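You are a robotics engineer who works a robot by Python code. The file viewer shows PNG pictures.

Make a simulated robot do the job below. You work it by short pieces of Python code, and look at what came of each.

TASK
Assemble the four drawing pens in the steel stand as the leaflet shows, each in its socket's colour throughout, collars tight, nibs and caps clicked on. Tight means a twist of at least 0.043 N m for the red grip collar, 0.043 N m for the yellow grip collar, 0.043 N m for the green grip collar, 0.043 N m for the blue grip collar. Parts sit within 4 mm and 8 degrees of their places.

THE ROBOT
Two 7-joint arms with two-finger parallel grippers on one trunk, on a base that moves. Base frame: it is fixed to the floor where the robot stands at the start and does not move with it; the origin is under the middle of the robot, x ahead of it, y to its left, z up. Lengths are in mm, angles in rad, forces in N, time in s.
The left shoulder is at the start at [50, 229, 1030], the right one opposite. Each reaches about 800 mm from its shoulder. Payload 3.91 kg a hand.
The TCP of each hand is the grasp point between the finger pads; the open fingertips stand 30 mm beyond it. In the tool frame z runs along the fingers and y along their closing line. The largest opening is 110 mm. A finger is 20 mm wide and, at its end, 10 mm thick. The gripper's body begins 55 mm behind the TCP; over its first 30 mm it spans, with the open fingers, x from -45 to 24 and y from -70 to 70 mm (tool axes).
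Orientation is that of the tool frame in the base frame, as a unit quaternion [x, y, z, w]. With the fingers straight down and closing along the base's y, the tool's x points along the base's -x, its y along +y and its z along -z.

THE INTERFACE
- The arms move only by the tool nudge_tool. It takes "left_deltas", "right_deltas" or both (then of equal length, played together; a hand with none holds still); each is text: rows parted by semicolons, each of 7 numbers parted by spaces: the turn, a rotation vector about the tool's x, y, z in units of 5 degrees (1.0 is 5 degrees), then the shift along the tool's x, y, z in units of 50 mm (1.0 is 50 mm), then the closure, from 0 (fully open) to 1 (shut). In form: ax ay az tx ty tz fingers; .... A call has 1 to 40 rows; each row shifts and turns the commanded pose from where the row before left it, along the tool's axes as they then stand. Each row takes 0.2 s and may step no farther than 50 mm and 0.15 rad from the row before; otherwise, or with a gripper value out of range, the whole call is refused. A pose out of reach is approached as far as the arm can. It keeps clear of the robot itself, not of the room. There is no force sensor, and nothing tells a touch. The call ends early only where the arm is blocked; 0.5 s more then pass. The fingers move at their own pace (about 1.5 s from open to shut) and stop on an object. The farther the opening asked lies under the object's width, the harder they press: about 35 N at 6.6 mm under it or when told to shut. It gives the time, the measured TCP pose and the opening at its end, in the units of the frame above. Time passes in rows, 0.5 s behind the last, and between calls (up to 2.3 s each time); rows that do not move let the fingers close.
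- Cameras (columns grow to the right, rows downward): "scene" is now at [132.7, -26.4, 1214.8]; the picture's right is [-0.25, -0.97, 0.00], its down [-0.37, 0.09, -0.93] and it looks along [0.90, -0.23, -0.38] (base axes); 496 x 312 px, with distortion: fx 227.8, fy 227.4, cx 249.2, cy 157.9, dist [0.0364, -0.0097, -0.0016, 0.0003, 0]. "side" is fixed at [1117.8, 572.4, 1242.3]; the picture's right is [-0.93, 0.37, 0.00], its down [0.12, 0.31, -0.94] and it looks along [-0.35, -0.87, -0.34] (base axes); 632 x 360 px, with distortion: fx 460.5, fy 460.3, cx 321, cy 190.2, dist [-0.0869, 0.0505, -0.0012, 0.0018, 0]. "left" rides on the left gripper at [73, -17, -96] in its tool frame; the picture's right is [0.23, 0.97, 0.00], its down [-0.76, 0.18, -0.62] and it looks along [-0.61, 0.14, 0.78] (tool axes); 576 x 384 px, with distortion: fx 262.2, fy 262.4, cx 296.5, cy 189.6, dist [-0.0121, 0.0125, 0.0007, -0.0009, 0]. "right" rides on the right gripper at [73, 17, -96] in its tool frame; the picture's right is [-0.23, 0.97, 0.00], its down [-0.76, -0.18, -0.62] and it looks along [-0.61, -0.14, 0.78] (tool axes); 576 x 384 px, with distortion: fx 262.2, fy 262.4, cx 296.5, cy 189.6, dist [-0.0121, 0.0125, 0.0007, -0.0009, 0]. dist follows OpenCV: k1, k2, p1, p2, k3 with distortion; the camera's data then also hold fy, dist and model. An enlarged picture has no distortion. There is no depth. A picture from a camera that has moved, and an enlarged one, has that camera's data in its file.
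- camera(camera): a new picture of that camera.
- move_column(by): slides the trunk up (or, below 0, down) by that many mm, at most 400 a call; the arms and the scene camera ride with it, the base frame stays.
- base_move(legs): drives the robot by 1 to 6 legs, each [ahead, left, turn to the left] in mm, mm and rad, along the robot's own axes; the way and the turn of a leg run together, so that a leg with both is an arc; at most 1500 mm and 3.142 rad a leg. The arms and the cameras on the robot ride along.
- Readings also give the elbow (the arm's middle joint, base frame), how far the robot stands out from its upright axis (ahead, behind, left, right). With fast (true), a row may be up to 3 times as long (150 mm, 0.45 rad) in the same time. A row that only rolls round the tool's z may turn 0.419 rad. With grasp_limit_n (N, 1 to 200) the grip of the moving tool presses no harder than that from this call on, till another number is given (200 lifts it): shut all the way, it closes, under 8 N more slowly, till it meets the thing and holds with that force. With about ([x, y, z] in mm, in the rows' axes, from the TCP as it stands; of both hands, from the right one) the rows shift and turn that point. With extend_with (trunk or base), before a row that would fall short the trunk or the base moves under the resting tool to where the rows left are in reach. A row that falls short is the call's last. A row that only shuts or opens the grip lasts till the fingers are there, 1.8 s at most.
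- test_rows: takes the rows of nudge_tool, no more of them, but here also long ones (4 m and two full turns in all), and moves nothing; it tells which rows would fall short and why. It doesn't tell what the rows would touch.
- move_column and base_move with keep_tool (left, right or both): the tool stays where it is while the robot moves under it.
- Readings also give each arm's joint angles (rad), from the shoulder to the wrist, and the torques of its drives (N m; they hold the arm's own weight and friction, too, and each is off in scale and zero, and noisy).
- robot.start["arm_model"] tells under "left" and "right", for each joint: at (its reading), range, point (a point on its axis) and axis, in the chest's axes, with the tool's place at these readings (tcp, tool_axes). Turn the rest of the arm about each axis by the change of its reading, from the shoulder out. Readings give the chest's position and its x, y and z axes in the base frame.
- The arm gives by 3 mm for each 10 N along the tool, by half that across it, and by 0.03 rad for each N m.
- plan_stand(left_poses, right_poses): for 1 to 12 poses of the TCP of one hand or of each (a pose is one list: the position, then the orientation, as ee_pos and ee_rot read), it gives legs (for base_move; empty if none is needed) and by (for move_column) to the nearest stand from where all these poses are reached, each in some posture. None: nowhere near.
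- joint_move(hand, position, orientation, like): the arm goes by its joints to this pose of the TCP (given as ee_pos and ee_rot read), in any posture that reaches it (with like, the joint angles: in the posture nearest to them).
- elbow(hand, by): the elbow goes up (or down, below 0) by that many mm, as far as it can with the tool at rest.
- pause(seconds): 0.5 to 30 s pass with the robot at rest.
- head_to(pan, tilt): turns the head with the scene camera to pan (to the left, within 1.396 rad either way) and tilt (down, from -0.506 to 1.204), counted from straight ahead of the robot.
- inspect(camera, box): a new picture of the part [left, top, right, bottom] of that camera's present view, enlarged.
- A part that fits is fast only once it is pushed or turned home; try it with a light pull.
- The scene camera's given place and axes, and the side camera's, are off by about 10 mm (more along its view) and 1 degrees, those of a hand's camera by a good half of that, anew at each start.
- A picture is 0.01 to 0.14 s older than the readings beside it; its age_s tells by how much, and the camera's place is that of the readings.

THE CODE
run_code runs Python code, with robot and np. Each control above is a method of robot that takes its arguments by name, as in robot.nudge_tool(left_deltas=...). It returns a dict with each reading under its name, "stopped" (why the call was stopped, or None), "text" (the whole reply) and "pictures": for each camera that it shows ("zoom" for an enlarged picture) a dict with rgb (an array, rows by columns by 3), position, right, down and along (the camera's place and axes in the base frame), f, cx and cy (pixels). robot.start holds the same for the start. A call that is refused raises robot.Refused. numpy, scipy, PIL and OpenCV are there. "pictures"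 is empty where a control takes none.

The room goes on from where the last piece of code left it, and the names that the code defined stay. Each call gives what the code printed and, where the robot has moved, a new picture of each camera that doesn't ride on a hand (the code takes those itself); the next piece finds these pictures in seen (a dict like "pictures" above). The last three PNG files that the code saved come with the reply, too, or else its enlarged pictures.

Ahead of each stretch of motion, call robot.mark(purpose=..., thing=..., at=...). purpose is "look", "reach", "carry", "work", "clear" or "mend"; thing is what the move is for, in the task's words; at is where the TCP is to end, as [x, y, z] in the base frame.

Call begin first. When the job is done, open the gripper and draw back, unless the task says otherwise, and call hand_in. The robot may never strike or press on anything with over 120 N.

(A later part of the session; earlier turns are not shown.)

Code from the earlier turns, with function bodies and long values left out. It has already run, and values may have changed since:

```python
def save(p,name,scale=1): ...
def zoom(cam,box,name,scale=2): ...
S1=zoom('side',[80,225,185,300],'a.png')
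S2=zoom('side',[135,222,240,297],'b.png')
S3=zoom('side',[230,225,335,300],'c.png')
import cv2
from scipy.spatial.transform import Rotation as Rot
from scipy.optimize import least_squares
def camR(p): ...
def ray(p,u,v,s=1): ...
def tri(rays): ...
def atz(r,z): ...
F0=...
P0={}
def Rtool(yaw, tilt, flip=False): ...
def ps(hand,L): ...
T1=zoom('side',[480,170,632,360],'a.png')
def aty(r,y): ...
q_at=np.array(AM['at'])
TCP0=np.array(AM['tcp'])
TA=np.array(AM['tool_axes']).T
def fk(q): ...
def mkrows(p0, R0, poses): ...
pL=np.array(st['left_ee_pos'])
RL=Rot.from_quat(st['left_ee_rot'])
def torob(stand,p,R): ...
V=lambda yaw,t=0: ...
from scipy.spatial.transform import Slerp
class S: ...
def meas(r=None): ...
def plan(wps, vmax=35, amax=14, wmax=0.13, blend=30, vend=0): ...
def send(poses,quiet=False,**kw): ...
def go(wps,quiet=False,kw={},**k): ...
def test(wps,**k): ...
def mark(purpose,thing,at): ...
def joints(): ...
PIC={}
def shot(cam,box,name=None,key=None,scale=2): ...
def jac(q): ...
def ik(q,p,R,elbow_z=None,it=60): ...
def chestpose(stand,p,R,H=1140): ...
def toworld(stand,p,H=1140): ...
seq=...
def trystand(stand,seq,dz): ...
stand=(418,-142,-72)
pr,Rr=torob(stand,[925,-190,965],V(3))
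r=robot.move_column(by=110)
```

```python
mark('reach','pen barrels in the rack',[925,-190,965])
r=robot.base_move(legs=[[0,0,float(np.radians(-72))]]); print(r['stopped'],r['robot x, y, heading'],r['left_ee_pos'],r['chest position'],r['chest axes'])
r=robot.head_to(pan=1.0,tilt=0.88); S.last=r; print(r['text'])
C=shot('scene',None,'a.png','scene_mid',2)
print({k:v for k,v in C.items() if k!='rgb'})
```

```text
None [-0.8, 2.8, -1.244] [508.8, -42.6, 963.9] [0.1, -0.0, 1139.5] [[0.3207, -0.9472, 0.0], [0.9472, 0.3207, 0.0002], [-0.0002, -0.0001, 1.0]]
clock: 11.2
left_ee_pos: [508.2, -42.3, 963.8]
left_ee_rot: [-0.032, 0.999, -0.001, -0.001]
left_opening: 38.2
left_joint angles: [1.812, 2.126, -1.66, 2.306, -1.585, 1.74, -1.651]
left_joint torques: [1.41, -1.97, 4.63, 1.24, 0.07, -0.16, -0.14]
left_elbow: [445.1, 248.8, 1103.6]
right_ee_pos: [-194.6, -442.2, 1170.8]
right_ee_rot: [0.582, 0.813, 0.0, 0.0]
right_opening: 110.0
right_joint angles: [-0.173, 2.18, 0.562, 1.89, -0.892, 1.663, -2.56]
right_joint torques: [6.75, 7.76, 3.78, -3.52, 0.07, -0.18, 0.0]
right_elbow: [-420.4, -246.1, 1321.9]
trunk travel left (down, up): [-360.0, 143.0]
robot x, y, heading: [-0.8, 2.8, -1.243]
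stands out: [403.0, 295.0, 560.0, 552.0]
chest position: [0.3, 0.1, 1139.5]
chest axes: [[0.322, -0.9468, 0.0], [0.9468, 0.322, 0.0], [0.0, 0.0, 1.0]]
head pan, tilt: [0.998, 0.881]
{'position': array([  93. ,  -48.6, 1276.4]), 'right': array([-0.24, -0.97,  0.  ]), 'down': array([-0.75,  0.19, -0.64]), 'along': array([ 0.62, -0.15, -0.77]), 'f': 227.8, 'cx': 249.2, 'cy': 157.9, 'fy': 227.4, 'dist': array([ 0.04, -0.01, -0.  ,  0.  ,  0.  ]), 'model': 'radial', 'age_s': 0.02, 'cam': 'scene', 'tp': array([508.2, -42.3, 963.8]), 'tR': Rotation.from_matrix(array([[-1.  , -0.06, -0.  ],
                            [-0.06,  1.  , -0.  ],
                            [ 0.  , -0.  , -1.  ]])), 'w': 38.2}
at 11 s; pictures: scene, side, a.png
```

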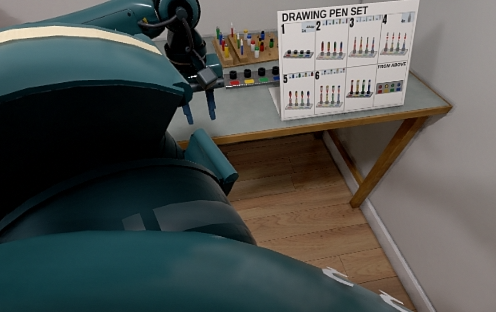

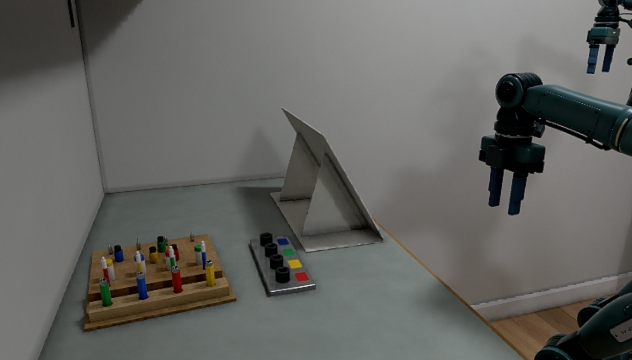

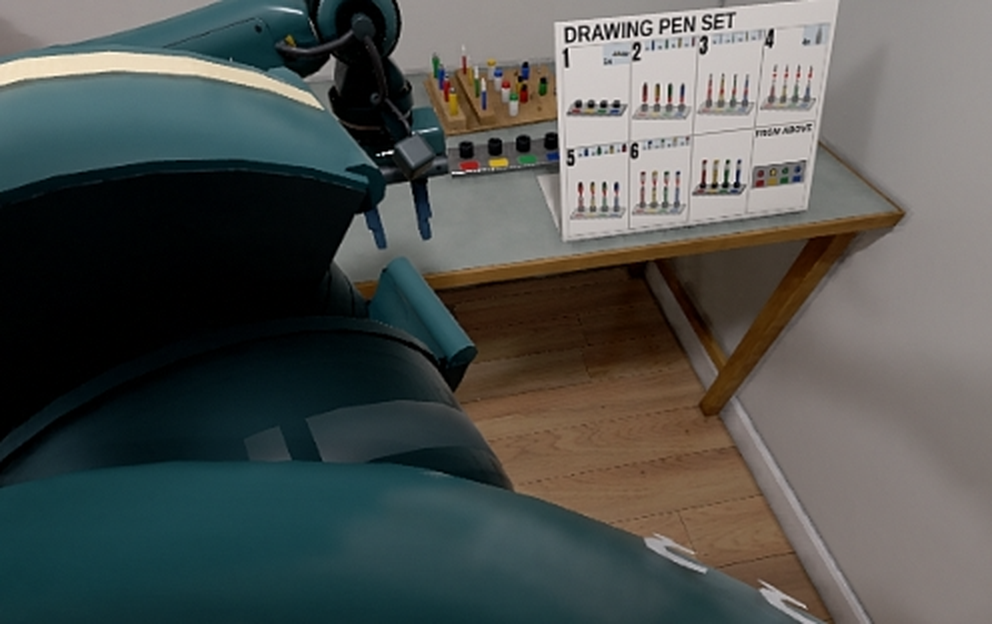

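```python
z=zoom('scene',[345,10,427,62],'a.png')
z=zoom('scene',[335,55,417,107],'b.png')
x,y,h=S.last['robot x, y, heading']
d=Rot.from_euler('z',-h).apply([418-x,-142-y,0]); print(d)
mark('reach','pen barrels in the rack',[925,-190,965])
r=robot.base_move(legs=[[float(d[0]),float(d[1]),0]]); S.last=r; print(r['text'])
S.p,S.R=meas()
```

```text
[271.93 349.88   0.  ]
clock: 19.0
left_ee_pos: [905.9, -182.2, 964.1]
left_ee_rot: [-0.03, 1.0, 0.0, 0.0]
left_opening: 38.2
left_joint angles: [1.812, 2.126, -1.66, 2.306, -1.585, 1.74, -1.651]
left_joint torques: [1.34, -1.67, 4.68, 1.4, 0.05, -0.15, -0.15]
left_elbow: [843.9, 107.0, 1102.7]
right_ee_pos: [201.3, -580.6, 1172.1]
right_ee_rot: [0.584, 0.811, -0.001, 0.0]
right_opening: 110.0
right_joint angles: [-0.173, 2.18, 0.56, 1.89, -0.892, 1.663, -2.56]
right_joint torques: [6.69, 8.06, 3.8, -3.82, 0.06, -0.19, -0.01]
right_elbow: [-24.3, -383.6, 1317.4]
trunk travel left (down, up): [-360.0, 143.0]
robot x, y, heading: [397.4, -136.0, -1.246]
stands out: [403.0, 295.0, 560.0, 552.0]
chest position: [396.9, -138.1, 1140.2]
chest axes: [[0.3175, -0.9483, 0.0], [0.9483, 0.3175, 0.0], [0.0, 0.0, 1.0]]
head pan, tilt: [0.998, 0.881]
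stopped in leg 1: the robot was blocked (the scanner: something stands in the base's way); the commanded pose is now the measured one
at 19 s; pictures: scene, side, a.png, b.png
```

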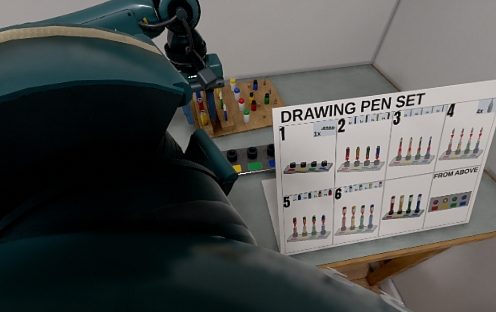

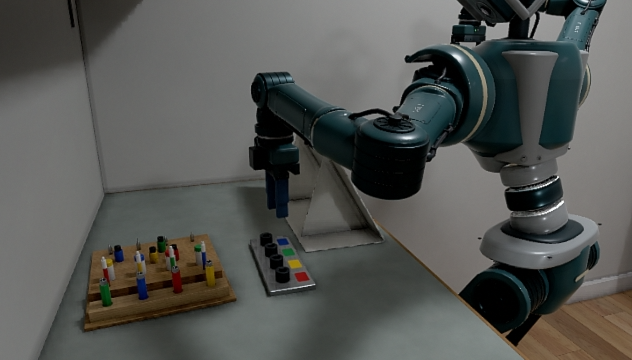

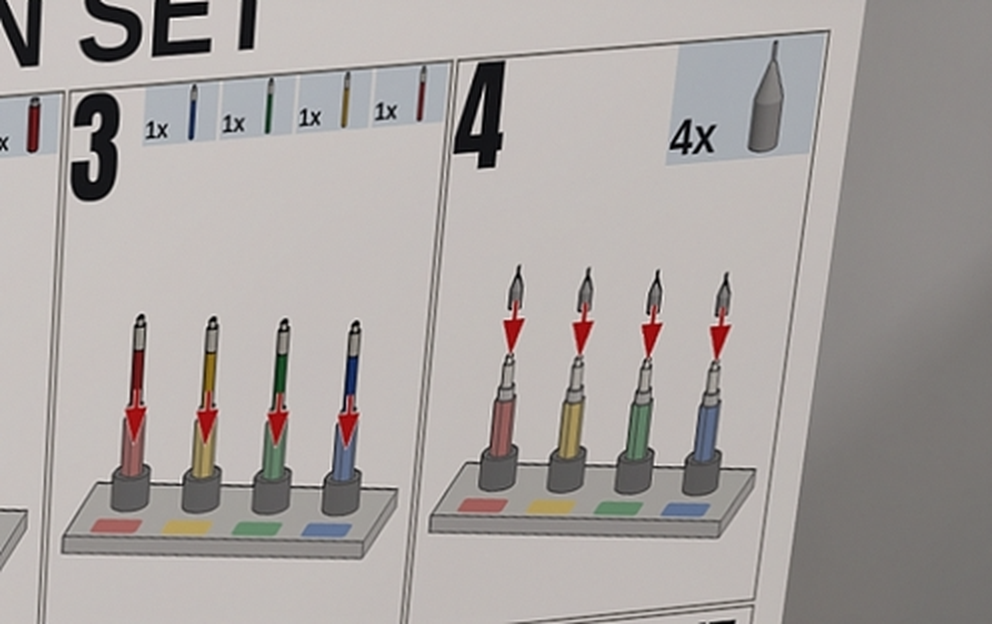

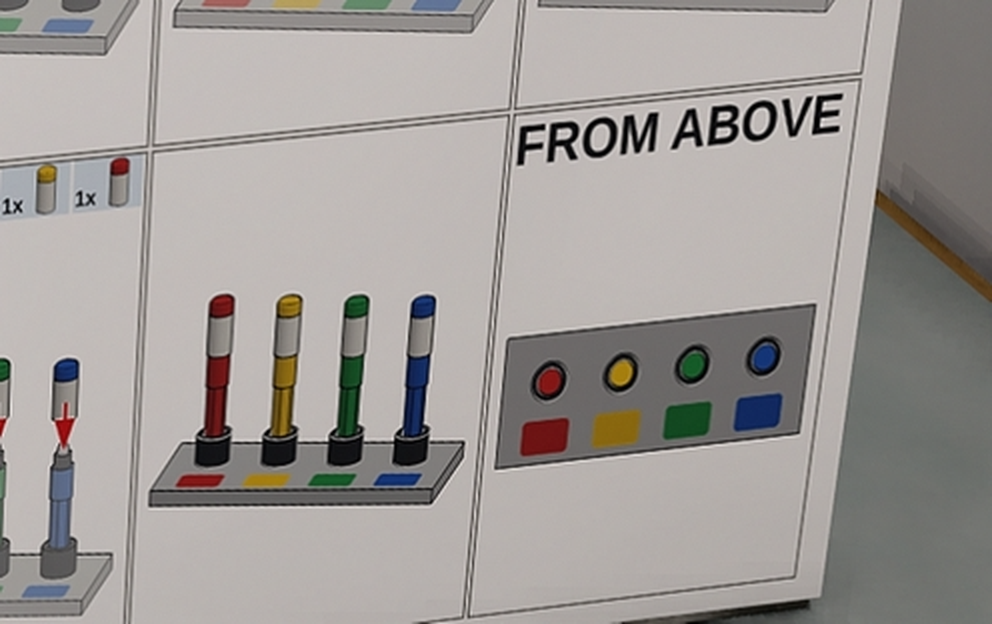

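```python
H=shot('left',None,'a.png','A_full',2)
print({k:v for k,v in H.items() if k!='rgb'})
z=shot('side',[230,120,400,300],'b.png')
z=shot('scene',[170,60,300,190],'c.png')
```

```text
{'position': array([ 836.1, -203.7, 1060.6]), 'right': array([-0.28,  0.96, -0.  ]), 'down': array([0.75, 0.22, 0.62]), 'along': array([ 0.6 ,  0.17, -0.78]), 'f': 262.2, 'cx': 296.5, 'cy': 189.6, 'fy': 262.4, 'dist': array([-0.01,  0.01,  0.  , -0.  ,  0.  ]), 'model': 'radial', 'age_s': 0.037, 'cam': 'left', 'tp': array([ 905.9, -182.2,  964.1]), 'tR': Rotation.from_matrix(array([[-1.  , -0.06,  0.  ],
                            [-0.06,  1.  ,  0.  ],
                            [-0.  ,  0.  , -1.  ]])), 'w': 38.2}
at 19 s; pictures: a.png, b.png, c.png
```

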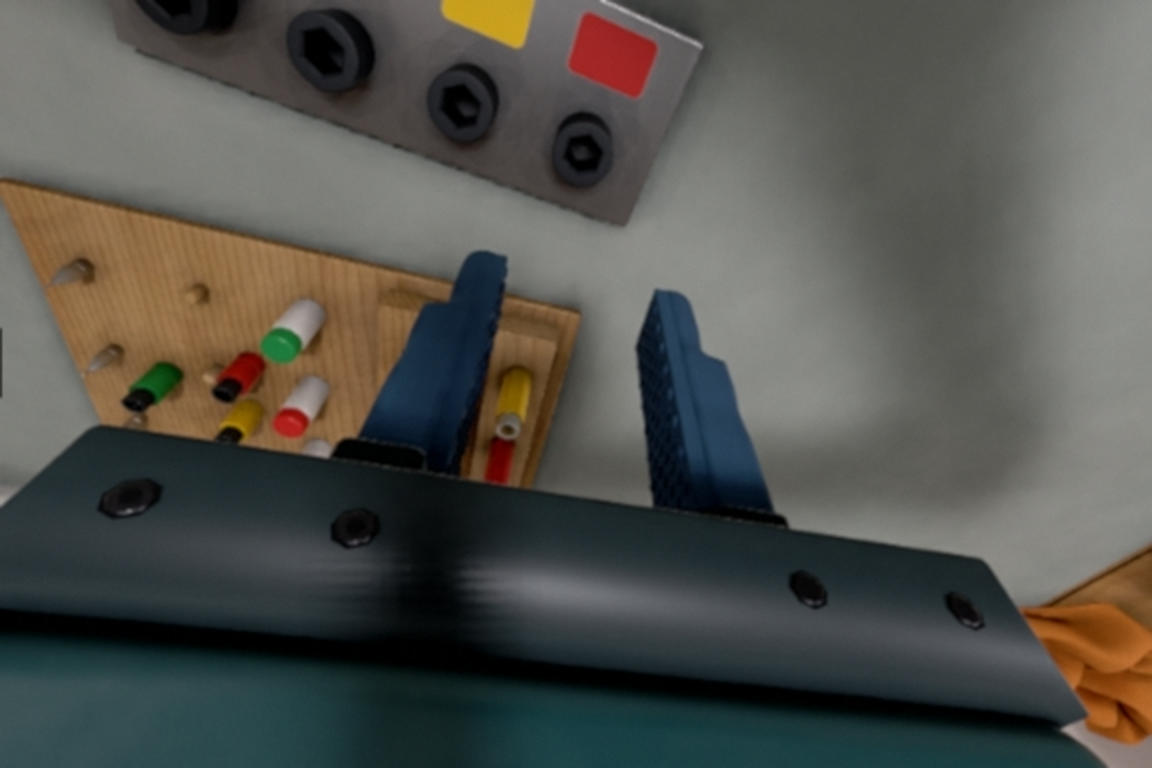

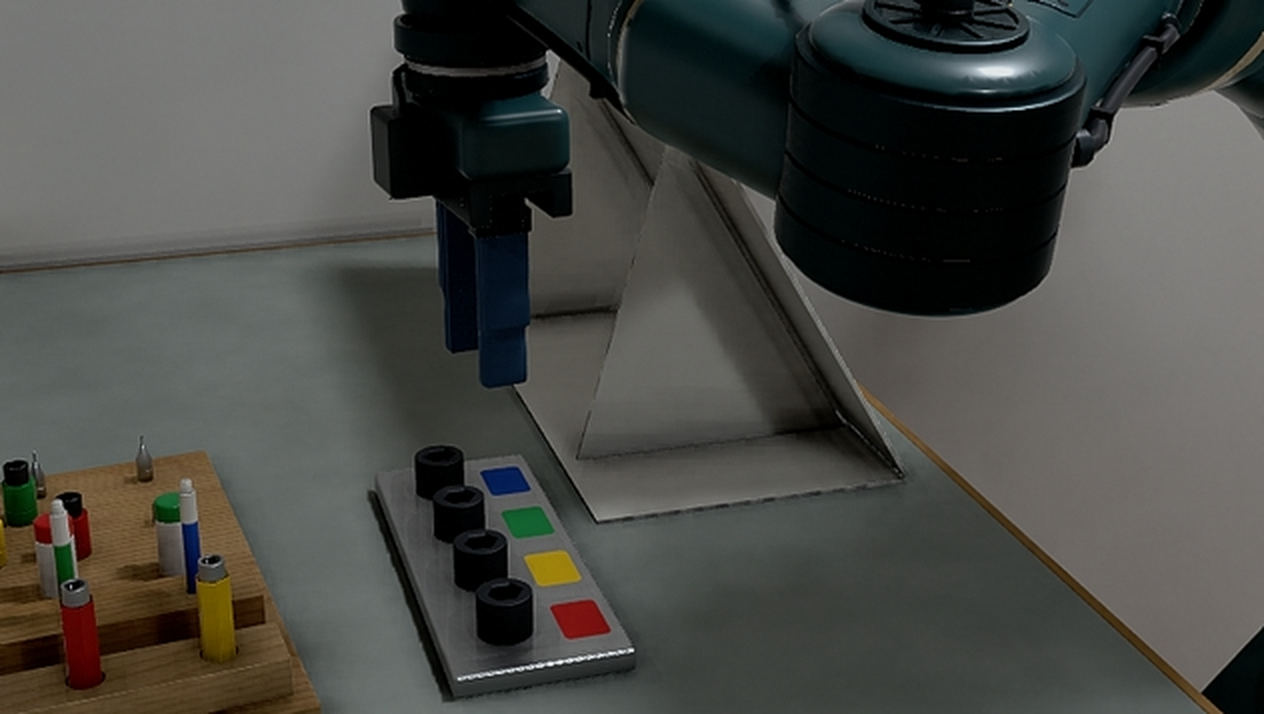

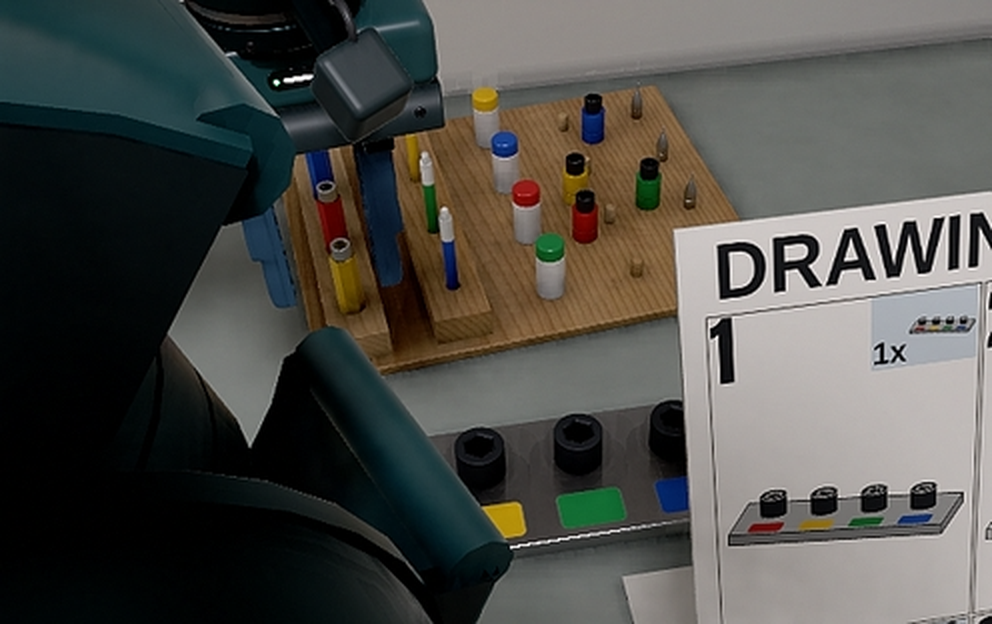

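```python
z=shot('left',[205,0,361,104],'a.png','A1')
z=shot('left',[55,0,211,104],'b.png','A2')
z=shot('left',[15,118,171,222],'c.png','A3')
```

```text
at 19 s; pictures: a.png, b.png, c.png
```

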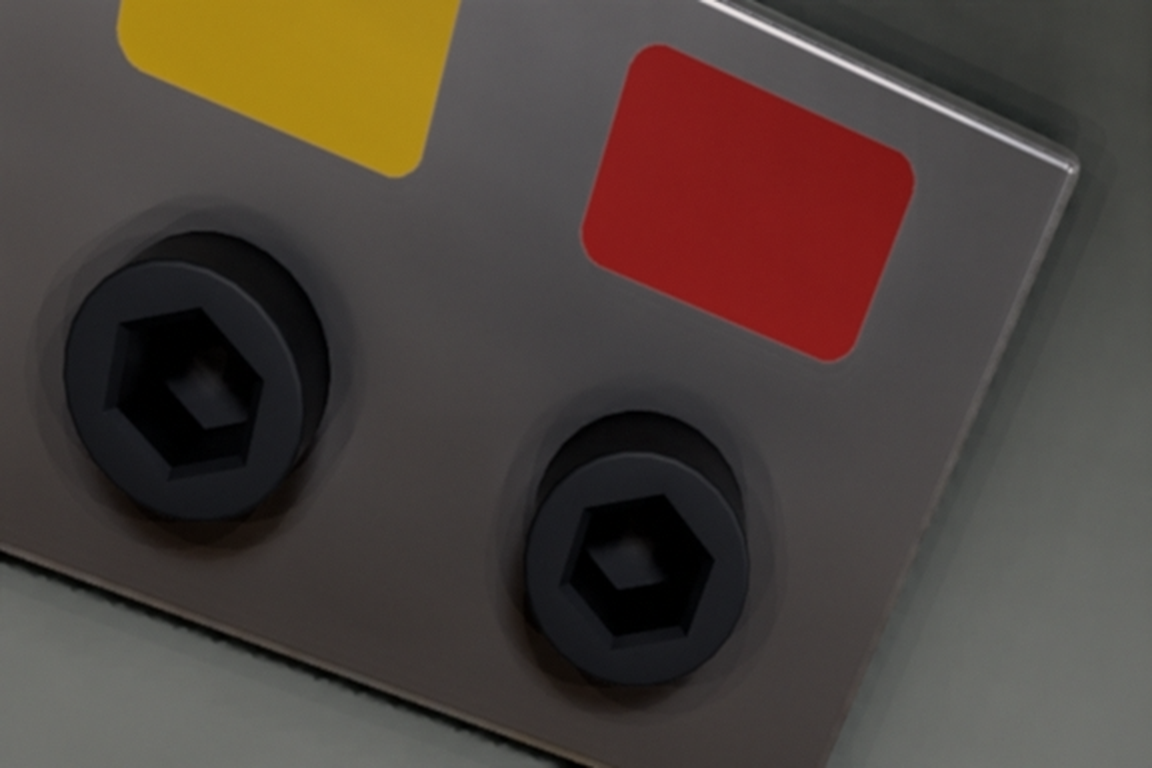

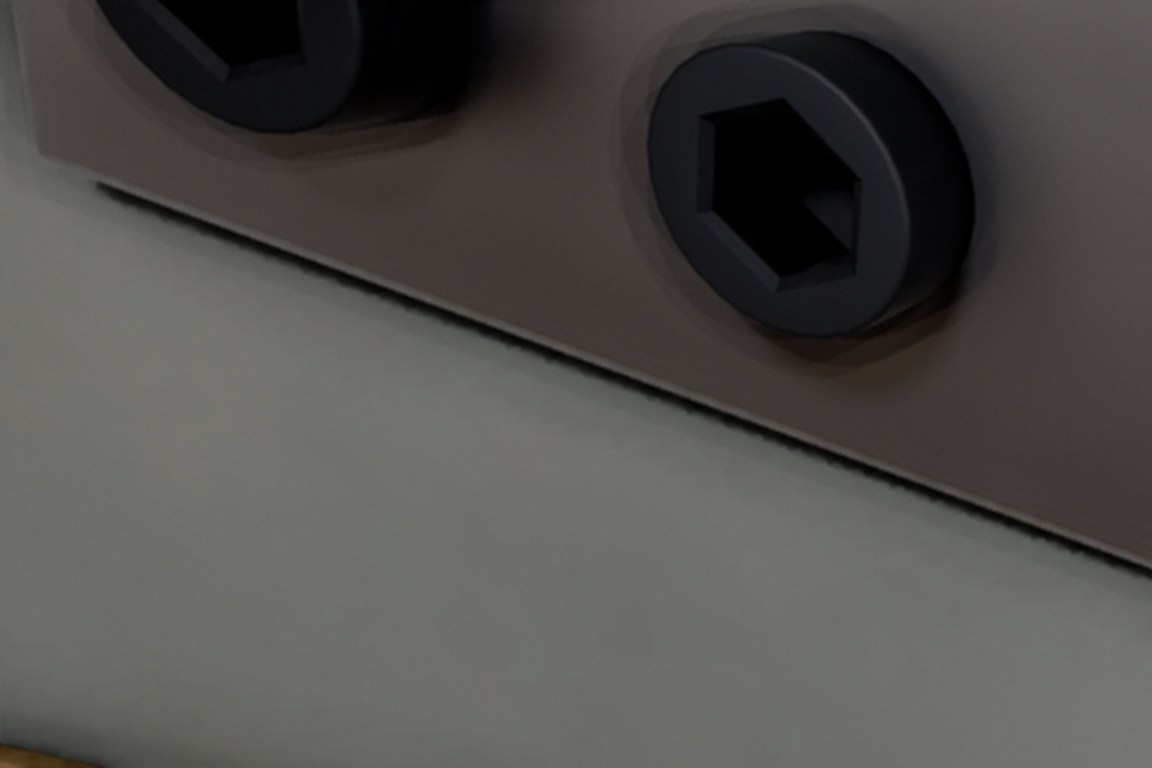

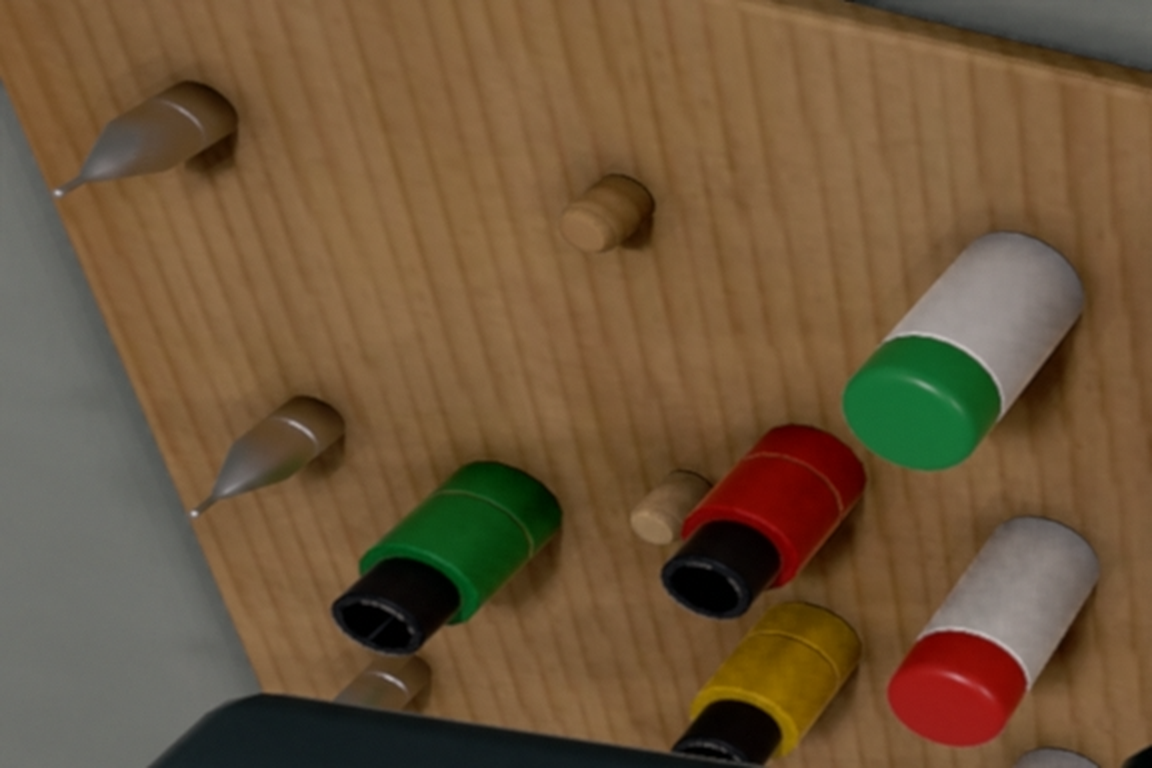

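```python
z=shot('left',[200,118,356,222],'a.png','A4')
z=shot('side',[235,160,340,220],'b.png','A_side')
z=shot('scene',[205,65,287,117],'c.png','A_scene')
```

```text
at 19 s; pictures: a.png, b.png, c.png
```

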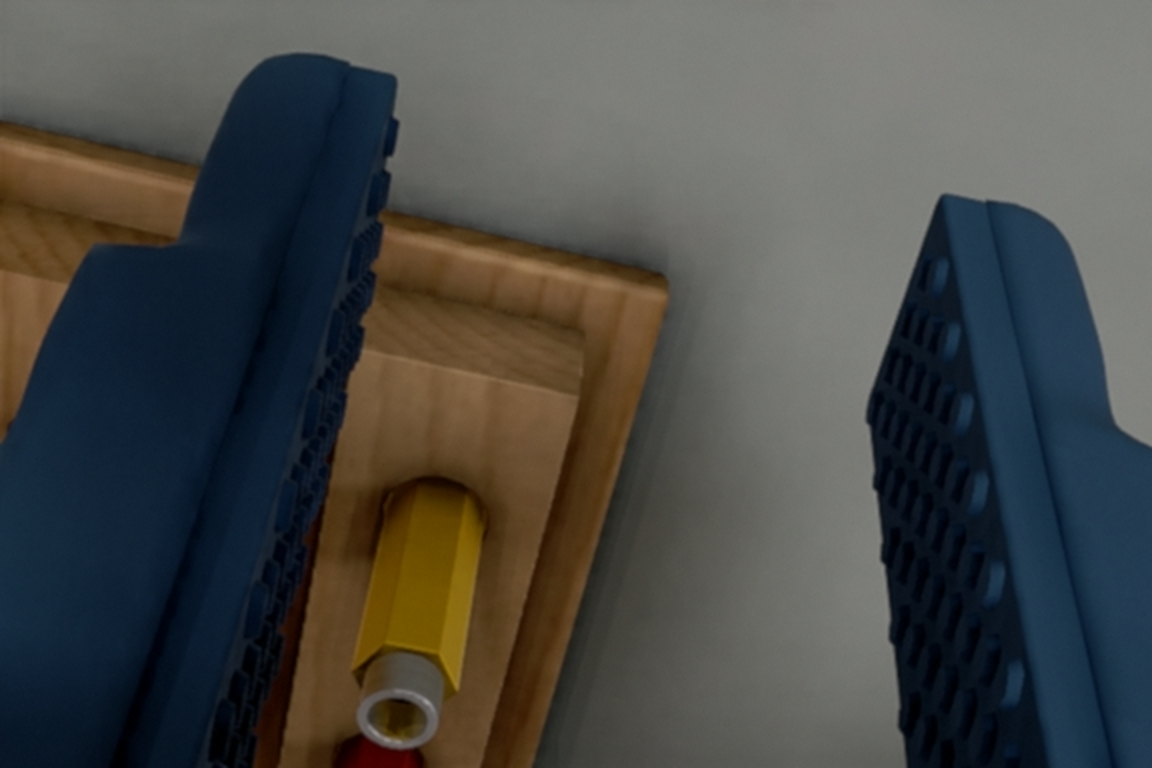

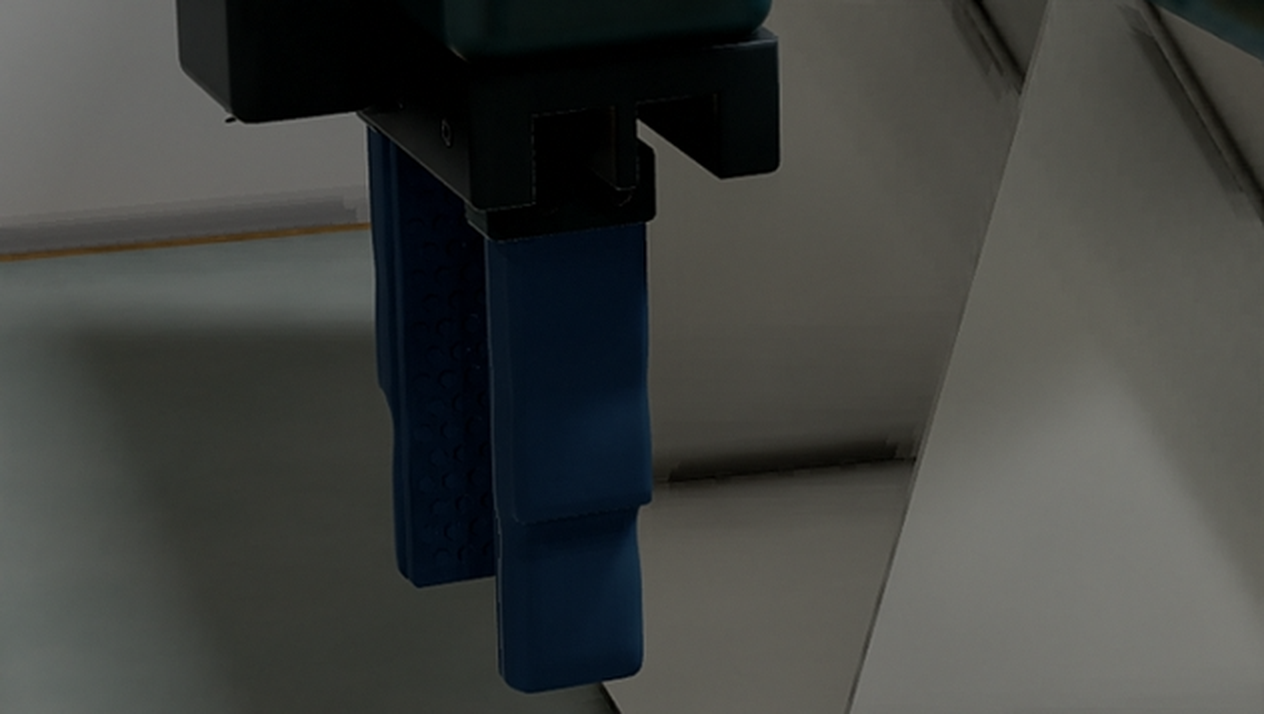

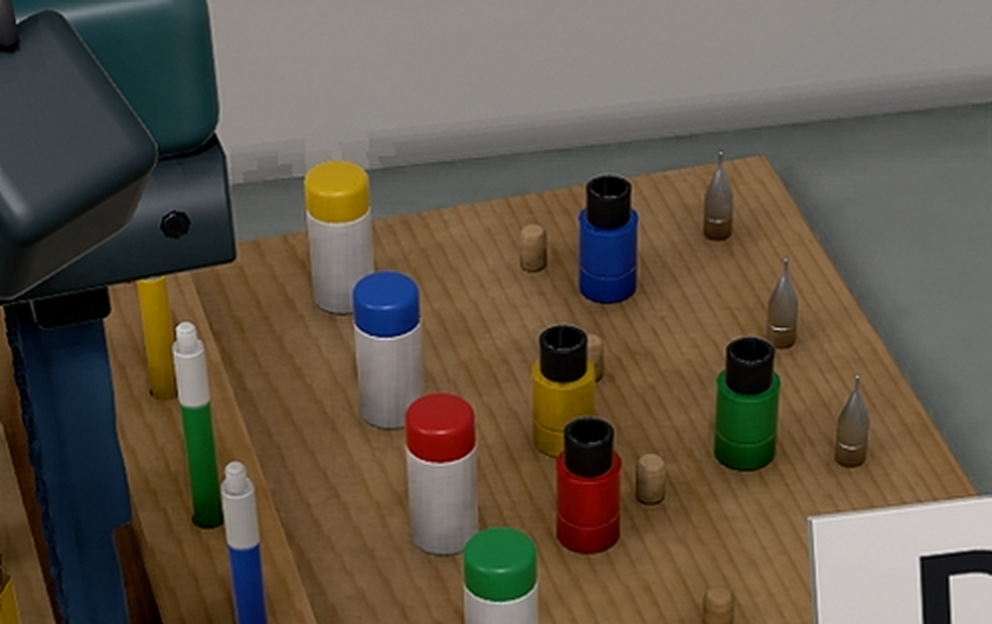

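```python
def nrm(p,u,v,s=2):
    u=(u+.5)/s-.5; v=(v+.5)/s-.5
    return np.array([(u-p['cx'])/p['f'],(v-p['cy'])/p['f']])
HE_R0=Rot.from_matrix(np.array([[0.2255,0.9742,0],[-0.7620,0.1764,-0.6232],[-0.6071,0.1405,0.7821]]).T)  # cam->tool
HE_t0=np.array([72.5,-17.2,-96.0])
OBS=[]   # (station, point, normalized xy, sigma)
ST={}    # station -> ('fix',pos,Rot cam->world) or ('hand',tp,tR)
def addobs(stn,z,d,sig=1.0):
    if stn not in ST:
        ST[stn]=('hand',z['tp'].copy(),z['tR']) if z['cam']=='left' else ('fix',np.array(z['position'],float),Rot.from_matrix(camR(z).T))
    for k,(u,v) in d.items(): OBS.append((stn,k,nrm(z,u,v),sig/z['f']))
for k,o in F0.items():
    if k[:3] in ('bar','ref','cap','col','nib','soc') or k in('blk_top','blk_bot'):
        for p,u,v in o: addobs(p['cam'],p,{k:(u,v)},1.0 if k[:3]!='cap' else 1.5)
addobs('A',PIC['A1'],dict(soc_r=(638.5,571.7),soc_y=(183.7,394)))
addobs('A',PIC['A2'],dict(soc_g=(779,196.5)))
addobs('A',PIC['A3'],dict(nib_4=(57,194),nib_3=(193,514),col_g=(376,624),col_r=(703,585)))
addobs('A',PIC['A3'],dict(cap_g=(911,421),cap_r=(950,706)),2)
addobs('A',PIC['A4'],dict(bar_y=(397,719),blk_top=(578,396),blk_bot=(584,331)))
addobs('scene1',PIC['A_scene'],dict(cap_y=(337,177),cap_b=(386,288),cap_r=(440,411),cap_g=(500,546),col_b=(608,186),col_y=(563,335),col_g=(749,349),col_r=(589,429),nib_1=(721,151),nib_2=(785,259),nib_3=(856,376),ref_g=(185,325),ref_b=(235,465)))
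FOBS=[(nrm(PIC[k],u,v),sx,sy,w) for k,u,v,sx,sy,w in [('f110a',741,102,1,-1,110.1),('f110a',749,371,-1,-1,110.1),('f110b',467,60,1,1,110.1),('f110b',356,273,-1,1,110.1),('A4',398,76,1,-1,38.2),('A4',944,193,1,1,38.2),('A4',866,413,-1,1,38.2)]]
TOBS=[]  # tool points seen by fixed cameras: (station, handstation, tool point, xy, sigma)
PTS={k:P0[k].copy() for k in set(o[1] for o in OBS)}
CAL=dict(he=np.zeros(6),fin=np.array([10,0.5,30.]),st={})
def heof(h): return HE_t0+h[:3],HE_R0*Rot.from_rotvec(h[3:]/200)
def stpose(s,d):
    k,p,R=ST[s]; return p+d[:3],Rot.from_rotvec(d[3:]/200)*R
def campose(s,d=None,h=None):
    p,R=stpose(s,CAL['st'][s] if d is None else d)
    if ST[s][0]=='hand':
        t,Rc=heof(CAL['he'] if h is None else h); return p+R.apply(t),R*Rc
    return p,R
def BA(verbose=True):
    sts=list(ST);pk=sorted(set(o[1] for o in OBS))
    for s in sts: CAL['st'].setdefault(s,np.zeros(6))
    x0=np.r_[CAL['he'],CAL['fin'],np.concatenate([CAL['st'][s] for s in sts]),np.concatenate([PTS[k] for k in pk])]
    oi=np.array([sts.index(o[0]) for o in OBS]);pi=np.array([pk.index(o[1]) for o in OBS]);xy=np.array([o[2] for o in OBS]);sg=np.array([o[3] for o in OBS])
    def unpack(x): return x[:6],x[6:9],x[9:9+6*len(sts)].reshape(-1,6),x[9+6*len(sts):].reshape(-1,3)
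    def res(x,parts=False):
        h,fin,D,X=unpack(x);cp=[campose(s,d,h) for s,d in zip(sts,D)]
        C=np.array([c[0] for c in cp]);M=np.array([c[1].as_matrix() for c in cp])
        c=np.einsum('nji,nj->ni',M[oi],X[pi]-C[oi]);r1=(c[:,:2]/c[:,2:]-xy)/sg[:,None]
        t,Rc=heof(h);r2=[]
        for n,sx,sy,w in FOBS:
            c=Rc.inv().apply(np.array([sx*fin[0],sy*(w/2+fin[1]),fin[2]])-t);r2+=list((c[:2]/c[2]-n)*1000/1.0)
        for s,hs,tp,n,sig in TOBS:
            p,R=stpose(hs,D[sts.index(hs)]);i=sts.index(s);c=M[i].T@(p+R.apply(tp)-C[i]);r2+=list((c[:2]/c[2]-n)/sig)
        r3=[h[:3]/6,h[3:]/2,(fin-[10,.5,30])/[.5,.7,.3]]
        for s,d in zip(sts,D): r3.append(d/([.4,.4,.4,.35,.35,.35] if ST[s][0]=='hand' else [12,12,12,4,4,4]))
        for g in ('bar','ref','cap','col','nib','soc'):
            zz=np.array([X[i,2] for i,k in enumerate(pk) if k[:4]==g+'_' and len(k)==5]); r3.append((zz-zz.mean())/.1)
        if parts: return r1,np.array(r2)
        return np.concatenate([r1.ravel(),r2]+r3)
    sol=least_squares(res,x0,loss='soft_l1',f_scale=2)
    h,fin,D,X=unpack(sol.x);CAL['he']=h;CAL['fin']=fin
    for s,d in zip(sts,D): CAL['st'][s]=d
    for k,x in zip(pk,X): PTS[k]=x
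    r1,r2=res(sol.x,True)
    if verbose:
        print('rms',np.sqrt((r1**2).mean()),'fing',r2,'\nhe',h,'fin',fin)
        for s in sts: print(s,CAL['st'][s])
        for o,r in zip(OBS,r1):
            if np.abs(r).max()>2: print('  big',o[0],o[1],r)
        for k in pk: print(k,PTS[k])
BA()
```

```text
rms 0.3676645452363674 fing [-0.37  0.25  0.26  0.6   0.64  0.14 -0.84  1.3   0.11 -0.34 -0.76 -0.02  1.04 -3.2 ] 
he [ 0.54  5.22 -0.92  0.58  0.29 -1.07] fin [ 9.83  1.01 30.  ]
side [-3.55  6.38  3.3  -2.21  1.13  2.77]
scene0 [ 3.66 -4.25 -0.88  1.3  -1.65  1.12]
A [-0.   -0.   -0.   -0.02 -0.01 -0.06]
scene1 [ 3.39 -0.83  0.34  0.69 -0.73  0.13]
bar_b [1156.77 -182.22  855.45]
bar_g [1216.71 -180.65  855.45]
bar_r [1096.9  -184.1   855.46]
bar_y [1036.99 -186.16  855.46]
blk_bot [1006.82 -169.5   788.15]
blk_top [1006.28 -169.38  807.66]
cap_b [1160.55 -312.45  828.14]
cap_g [1040.9  -315.93  828.15]
cap_r [1100.88 -313.81  828.12]
cap_y [1218.89 -310.45  828.16]
col_b [1205.1  -389.52  821.39]
col_g [1115.58 -406.1   821.41]
col_r [1091.01 -353.34  821.41]
col_y [1134.6  -357.26  821.42]
nib_1 [1224.91 -430.85  815.31]
nib_2 [1164.81 -432.42  815.32]
nib_3 [1104.96 -434.28  815.32]
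nib_4 [1045.05 -436.18  815.32]
ref_b [1038.8  -250.75  867.79]
ref_g [1098.82 -248.86  867.79]
ref_r [1218.81 -245.16  867.8 ]
ref_y [1158.81 -247.04  867.8 ]
soc_b [ 888.52 -351.39  813.5 ]
soc_g [ 892.17 -295.81  813.51]
soc_r [ 899.44 -183.98  813.5 ]
soc_y [ 895.76 -240.03  813.51]
at 19 s; pictures: none, as the robot has not moved
```

```python
def cpose(z):
    if z.get('pose') is not None: return z['pose']
    if z['cam']=='left':
        if z.get('stn') in ST: return campose(z['stn'])
        t,Rc=heof(CAL['he']); return z['tp']+z['tR'].apply(t),z['tR']*Rc
    return campose({'side':'side','scene':'scene1','scene0':'scene0'}[z['cam']])
def proj(z,X,s=2):
    C,R=cpose(z);c=R.inv().apply(np.array(X,float)-C);c=np.atleast_2d(c)
    uv=np.c_[c[:,0]/c[:,2]*z['f']+z['cx'],c[:,1]/c[:,2]*z['f']+z['cy']];uv=(uv+.5)*s-.5
    return uv[0] if np.ndim(X)==1 else uv
def cray(z,u,v,s=2):
    C,R=cpose(z);d=R.apply(np.r_[nrm(z,u,v,s),1]);return C,d/np.linalg.norm(d)
def back(z,u,v,h,s=2): return atz(cray(z,u,v,s),h)
def onaxis(z,u,v,xy,s=2):
    # height and sideways offset of a pixel against a vertical axis at xy
    o,d=cray(z,u,v,s);dh=d[:2]/np.linalg.norm(d[:2]);t=(np.array(xy[:2])-o[:2])@dh/np.linalg.norm(d[:2]);X=o+d*t
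    return round(X[2],2),round(float(dh[1]*(X[0]-xy[0])-dh[0]*(X[1]-xy[1])),2)
for k in ('A1','A2','A3','A4'): PIC[k]['stn']='A'
def ang(X,c): d=X[:2]-c[:2]; return round(np.degrees(np.arctan2(d[1],d[0])),1),round(np.linalg.norm(d),2)
print('soc r',[ang(back(PIC['A1'],u,v,813.5),PTS['soc_r']) for u,v in [(668,493),(716,558),(686,635),(611,649),(559,585),(591,507)]])
print('soc y',[ang(back(PIC['A1'],u,v,813.5),PTS['soc_y']) for u,v in [(199,306),(264,380),(247,467),(168,480),(103,407),(120,321)]])
print('soc g',[ang(back(PIC['A2'],u,v,813.5),PTS['soc_g']) for u,v in [(785,97),(862,181),(856,276),(777,293),(696,213),(698,115)]])
print('soc g inner',[ang(back(PIC['A2'],u,v,812.3),PTS['soc_g']) for u,v in [(713,122),(712,210),(783,277)]])
print('bar y',[ang(back(PIC['A4'],u,v,846.5),PTS['bar_y']) for u,v in [(352,670),(383,648),(440,655),(458,690)]])
print('bar y side',[onaxis(S2,u,v,PTS['bar_y']) for u,v in [(810,372),(872,370),(812,406),(874,404),(804,407),(884,405),(816,590),(903,585),(819,590),(898,590)]])
print('ref b',[onaxis(S2,u,v,PTS['ref_b']) for u,v in [(769,190),(793,188),(763,210),(803,207),(771,280),(808,276),(783,442)]])
print('nib4',[onaxis(S2,u,v,PTS['nib_4']) for u,v in [(676,75),(673,100),(663,138),(700,134),(665,160),(702,156),(667,179),(704,176)]])
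print('col g',[onaxis(S2,u,v,PTS['col_g']) for u,v in [(350,148),(409,144),(352,185),(412,181),(345,187),(425,180),(351,250),(429,243),(354,280),(431,272)]])
print('col g bore',[onaxis(S2,u,v,PTS['col_g']) for u,v in [(357,147),(402,144)]])
print('cap b',[onaxis(S1,u,v,PTS['cap_b']) for u,v in [(653,300),(747,291),(657,337),(752,326),(767,449)]])
print('bar bore',[onaxis(S2,u,v,PTS['bar_y']) for u,v in [(819,372),(863,369)]])
print('socket',[onaxis(S3,u,v,PTS['soc_r']) for u,v in [(566,428),(703,420),(568,522),(704,515)]])
```

```text
soc r [(np.float64(174.6), np.float64(9.72)), (np.float64(116.5), np.float64(9.64)), (np.float64(54.9), np.float64(9.52)), (np.float64(-4.3), np.float64(9.85)), (np.float64(-64.4), np.float64(9.89)), (np.float64(-126.3), np.float64(9.31))]
soc y [(np.float64(177.4), np.float64(9.56)), (np.float64(115.6), np.float64(9.65)), (np.float64(55.6), np.float64(10.02)), (np.float64(-3.1), np.float64(9.83)), (np.float64(-65.2), np.float64(9.73)), (np.float64(-124.4), np.float64(9.65))]
soc g [(np.float64(175.4), np.float64(9.73)), (np.float64(115.3), np.float64(9.63)), (np.float64(55.7), np.float64(9.83)), (np.float64(-2.4), np.float64(9.87)), (np.float64(-64.0), np.float64(9.82)), (np.float64(-122.9), np.float64(9.78))]
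soc g inner [(np.float64(-124.0), np.float64(8.68)), (np.float64(-63.6), np.float64(8.52)), (np.float64(-1.5), np.float64(8.33))]
bar y [(np.float64(-82.5), np.float64(8.03)), (np.float64(-137.3), np.float64(6.38)), (np.float64(144.7), np.float64(7.07)), (np.float64(86.9), np.float64(8.16))]
bar y side [(np.float64(855.87), -5.56), (np.float64(854.71), 6.07), (np.float64(848.54), -5.76), (np.float64(847.34), 5.9), (np.float64(848.54), -7.26), (np.float64(846.87), 7.77), (np.float64(808.34), -8.13), (np.float64(806.89), 8.51), (np.float64(808.24), -7.57), (np.float64(805.91), 7.48)]
ref b [(np.float64(865.92), -2.62), (np.float64(865.76), 2.17), (np.float64(861.59), -4.17), (np.float64(861.23), 3.82), (np.float64(845.55), -3.87), (np.float64(845.46), 3.59), (np.float64(807.89), -4.47)]
nib4 [(np.float64(815.86), 0.2), (np.float64(809.26), -1.1), (np.float64(799.39), -4.37), (np.float64(799.28), 4.53), (np.float64(793.39), -4.42), (np.float64(793.27), 4.49), (np.float64(788.18), -4.4), (np.float64(787.78), 4.51)]
col g [(np.float64(821.75), -6.33), (np.float64(820.62), 6.74), (np.float64(812.3), -6.92), (np.float64(811.08), 6.41), (np.float64(812.06), -8.51), (np.float64(810.87), 9.32), (np.float64(795.74), -8.95), (np.float64(794.51), 8.52), (np.float64(787.91), -9.13), (np.float64(786.91), 8.18)]
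col g bore [(np.float64(821.74), -4.77), (np.float64(820.87), 5.2)]
cap b [(np.float64(827.46), -9.63), (np.float64(825.71), 9.02), (np.float64(818.71), -9.91), (np.float64(817.31), 9.05), (np.float64(787.46), 8.62)]
bar bore [(np.float64(855.63), -3.88), (np.float64(855.14), 4.39)]
socket [(np.float64(813.15), -14.03), (np.float64(813.59), 13.96), (np.float64(791.39), -14.3), (np.float64(791.54), 13.71)]
at 19 s; pictures: none, as the robot has not moved
```

```python
def look(cam,X,half,name=None,key=None,scale=2):
    # enlarged picture round a world point; half = half height of the view in mm
    z0={'cam':cam};z0['tp'],z0['tR']=meas()
    f,cx,cy,W,Hh,dist={'left':(262.2,296.5,189.6,576,384,[-0.0121,0.0125,0.0007,-0.0009,0]),'side':(460.5,321,190.2,632,360,[-0.0869,0.0505,-0.0012,0.0018,0]),'scene':(227.8,249.2,157.9,496,312,[0.0364,-0.0097,-0.0016,0.0003,0])}[cam]
    C,R=cpose(z0);c=R.inv().apply(np.array(X,float)-C)
    u,v=cv2.projectPoints(c[None],np.zeros(3),np.zeros(3),np.array([[f,0,cx],[0,f,cy],[0,0,1]]),np.array(dist,float))[0][0,0]
    hv=min(max(half*f/c[2],Hh/12),Hh/2);hu=hv*W/Hh
    u=min(max(u,hu),W-hu);v=min(max(v,hv),Hh-hv)
    return shot(cam,[u-hu,v-hv,u+hu,v+hv],name,key,scale)
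B=PTS['bar_y']
tgt=[B[0],B[1],902]
mark('reach','yellow barrel',[B[0],B[1],856])
go([(tgt,V(30),32)]); joints()
z=shot('left',None,'a.png','B_full')
z=look('left',B+[0,0,-5],32,'b.png','B1')
z=look('side',B+[0,0,5],40,'c.png','B_side')
```

```text
t20.8 cmd [1036.99 -186.16  902.  ] meas-cmd [-0.79 -0.74  1.3 ] rot(deg) [-0.12  0.44  0.13] open 32.4 rows 7
q [1.785, 1.951, -1.848, 1.773, -1.656, 1.511, -1.532] tau [2.82, -1.49, 6.26, 2.02, -0.03, -0.09, -0.16] elbow [881.4, 71.2, 1112.4] chest [397.7, -138.2, 1138.6]
at 21 s; pictures: scene, side, a.png, b.png, c.png
```

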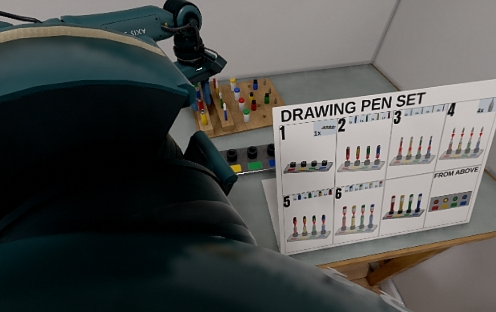

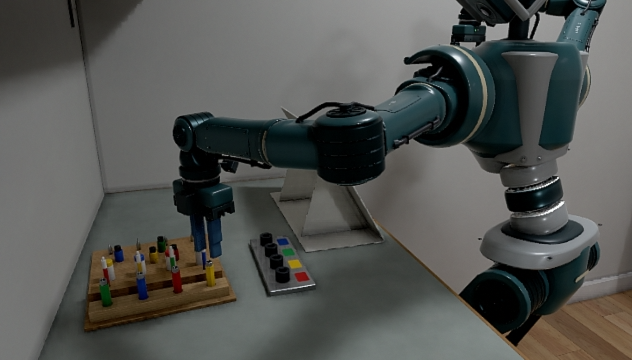

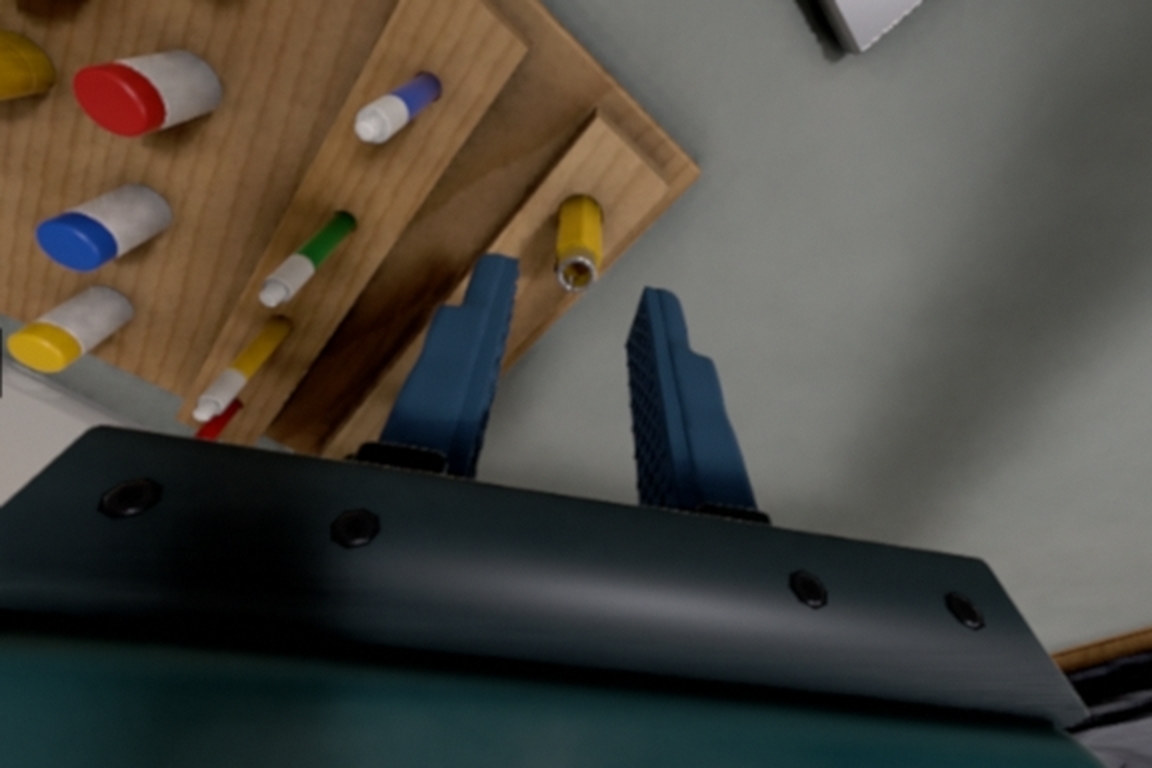

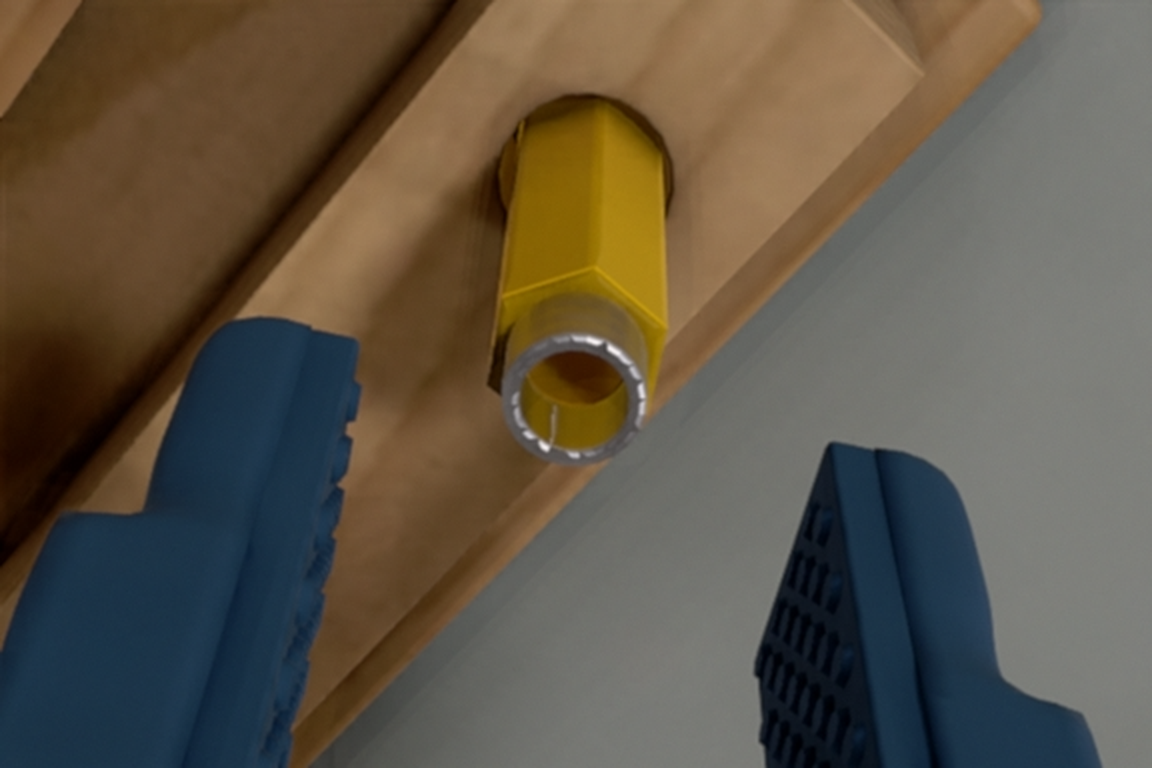

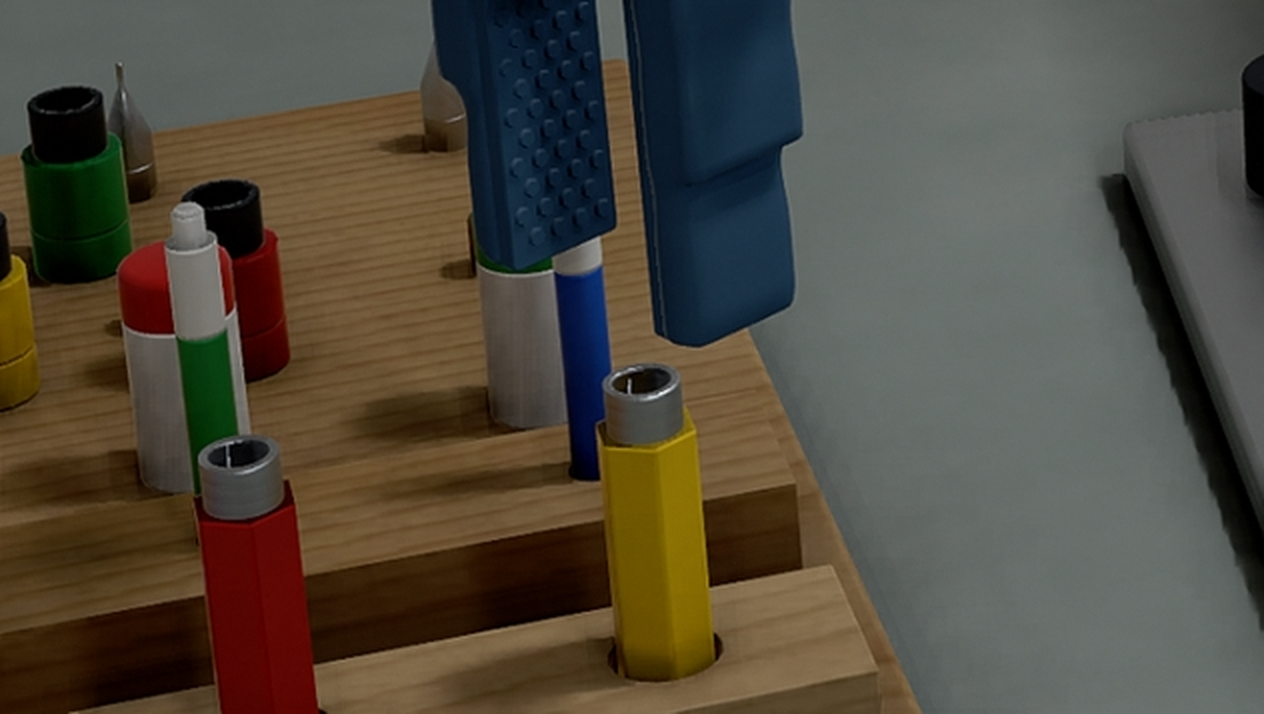

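```python
z=shot('left',[100,20,256,124],'a.png','B2')
z=shot('left',[0,90,186,214],'b.png','B3')
z=shot('left',[0,0,156,104],'c.png','B4')
for k,n in (('B1','bar_y'),('B2','ref_b'),('B3','ref_g'),('B3','ref_y'),('B3','cap_b'),('B3','cap_y'),('B4','cap_r')): print(k,n,proj(PIC[k],PTS[n]))
```

```text
B1 bar_y [574.41 412.7 ]
B2 ref_b [621.01 360.48]
B3 ref_g [823.75 383.75]
B3 ref_y [614.99 740.15]
B3 cap_b [211.82 216.68]
B3 cap_y [118.84 534.38]
B4 cap_r [411.78 404.55]
at 21 s; pictures: a.png, b.png, c.png
```

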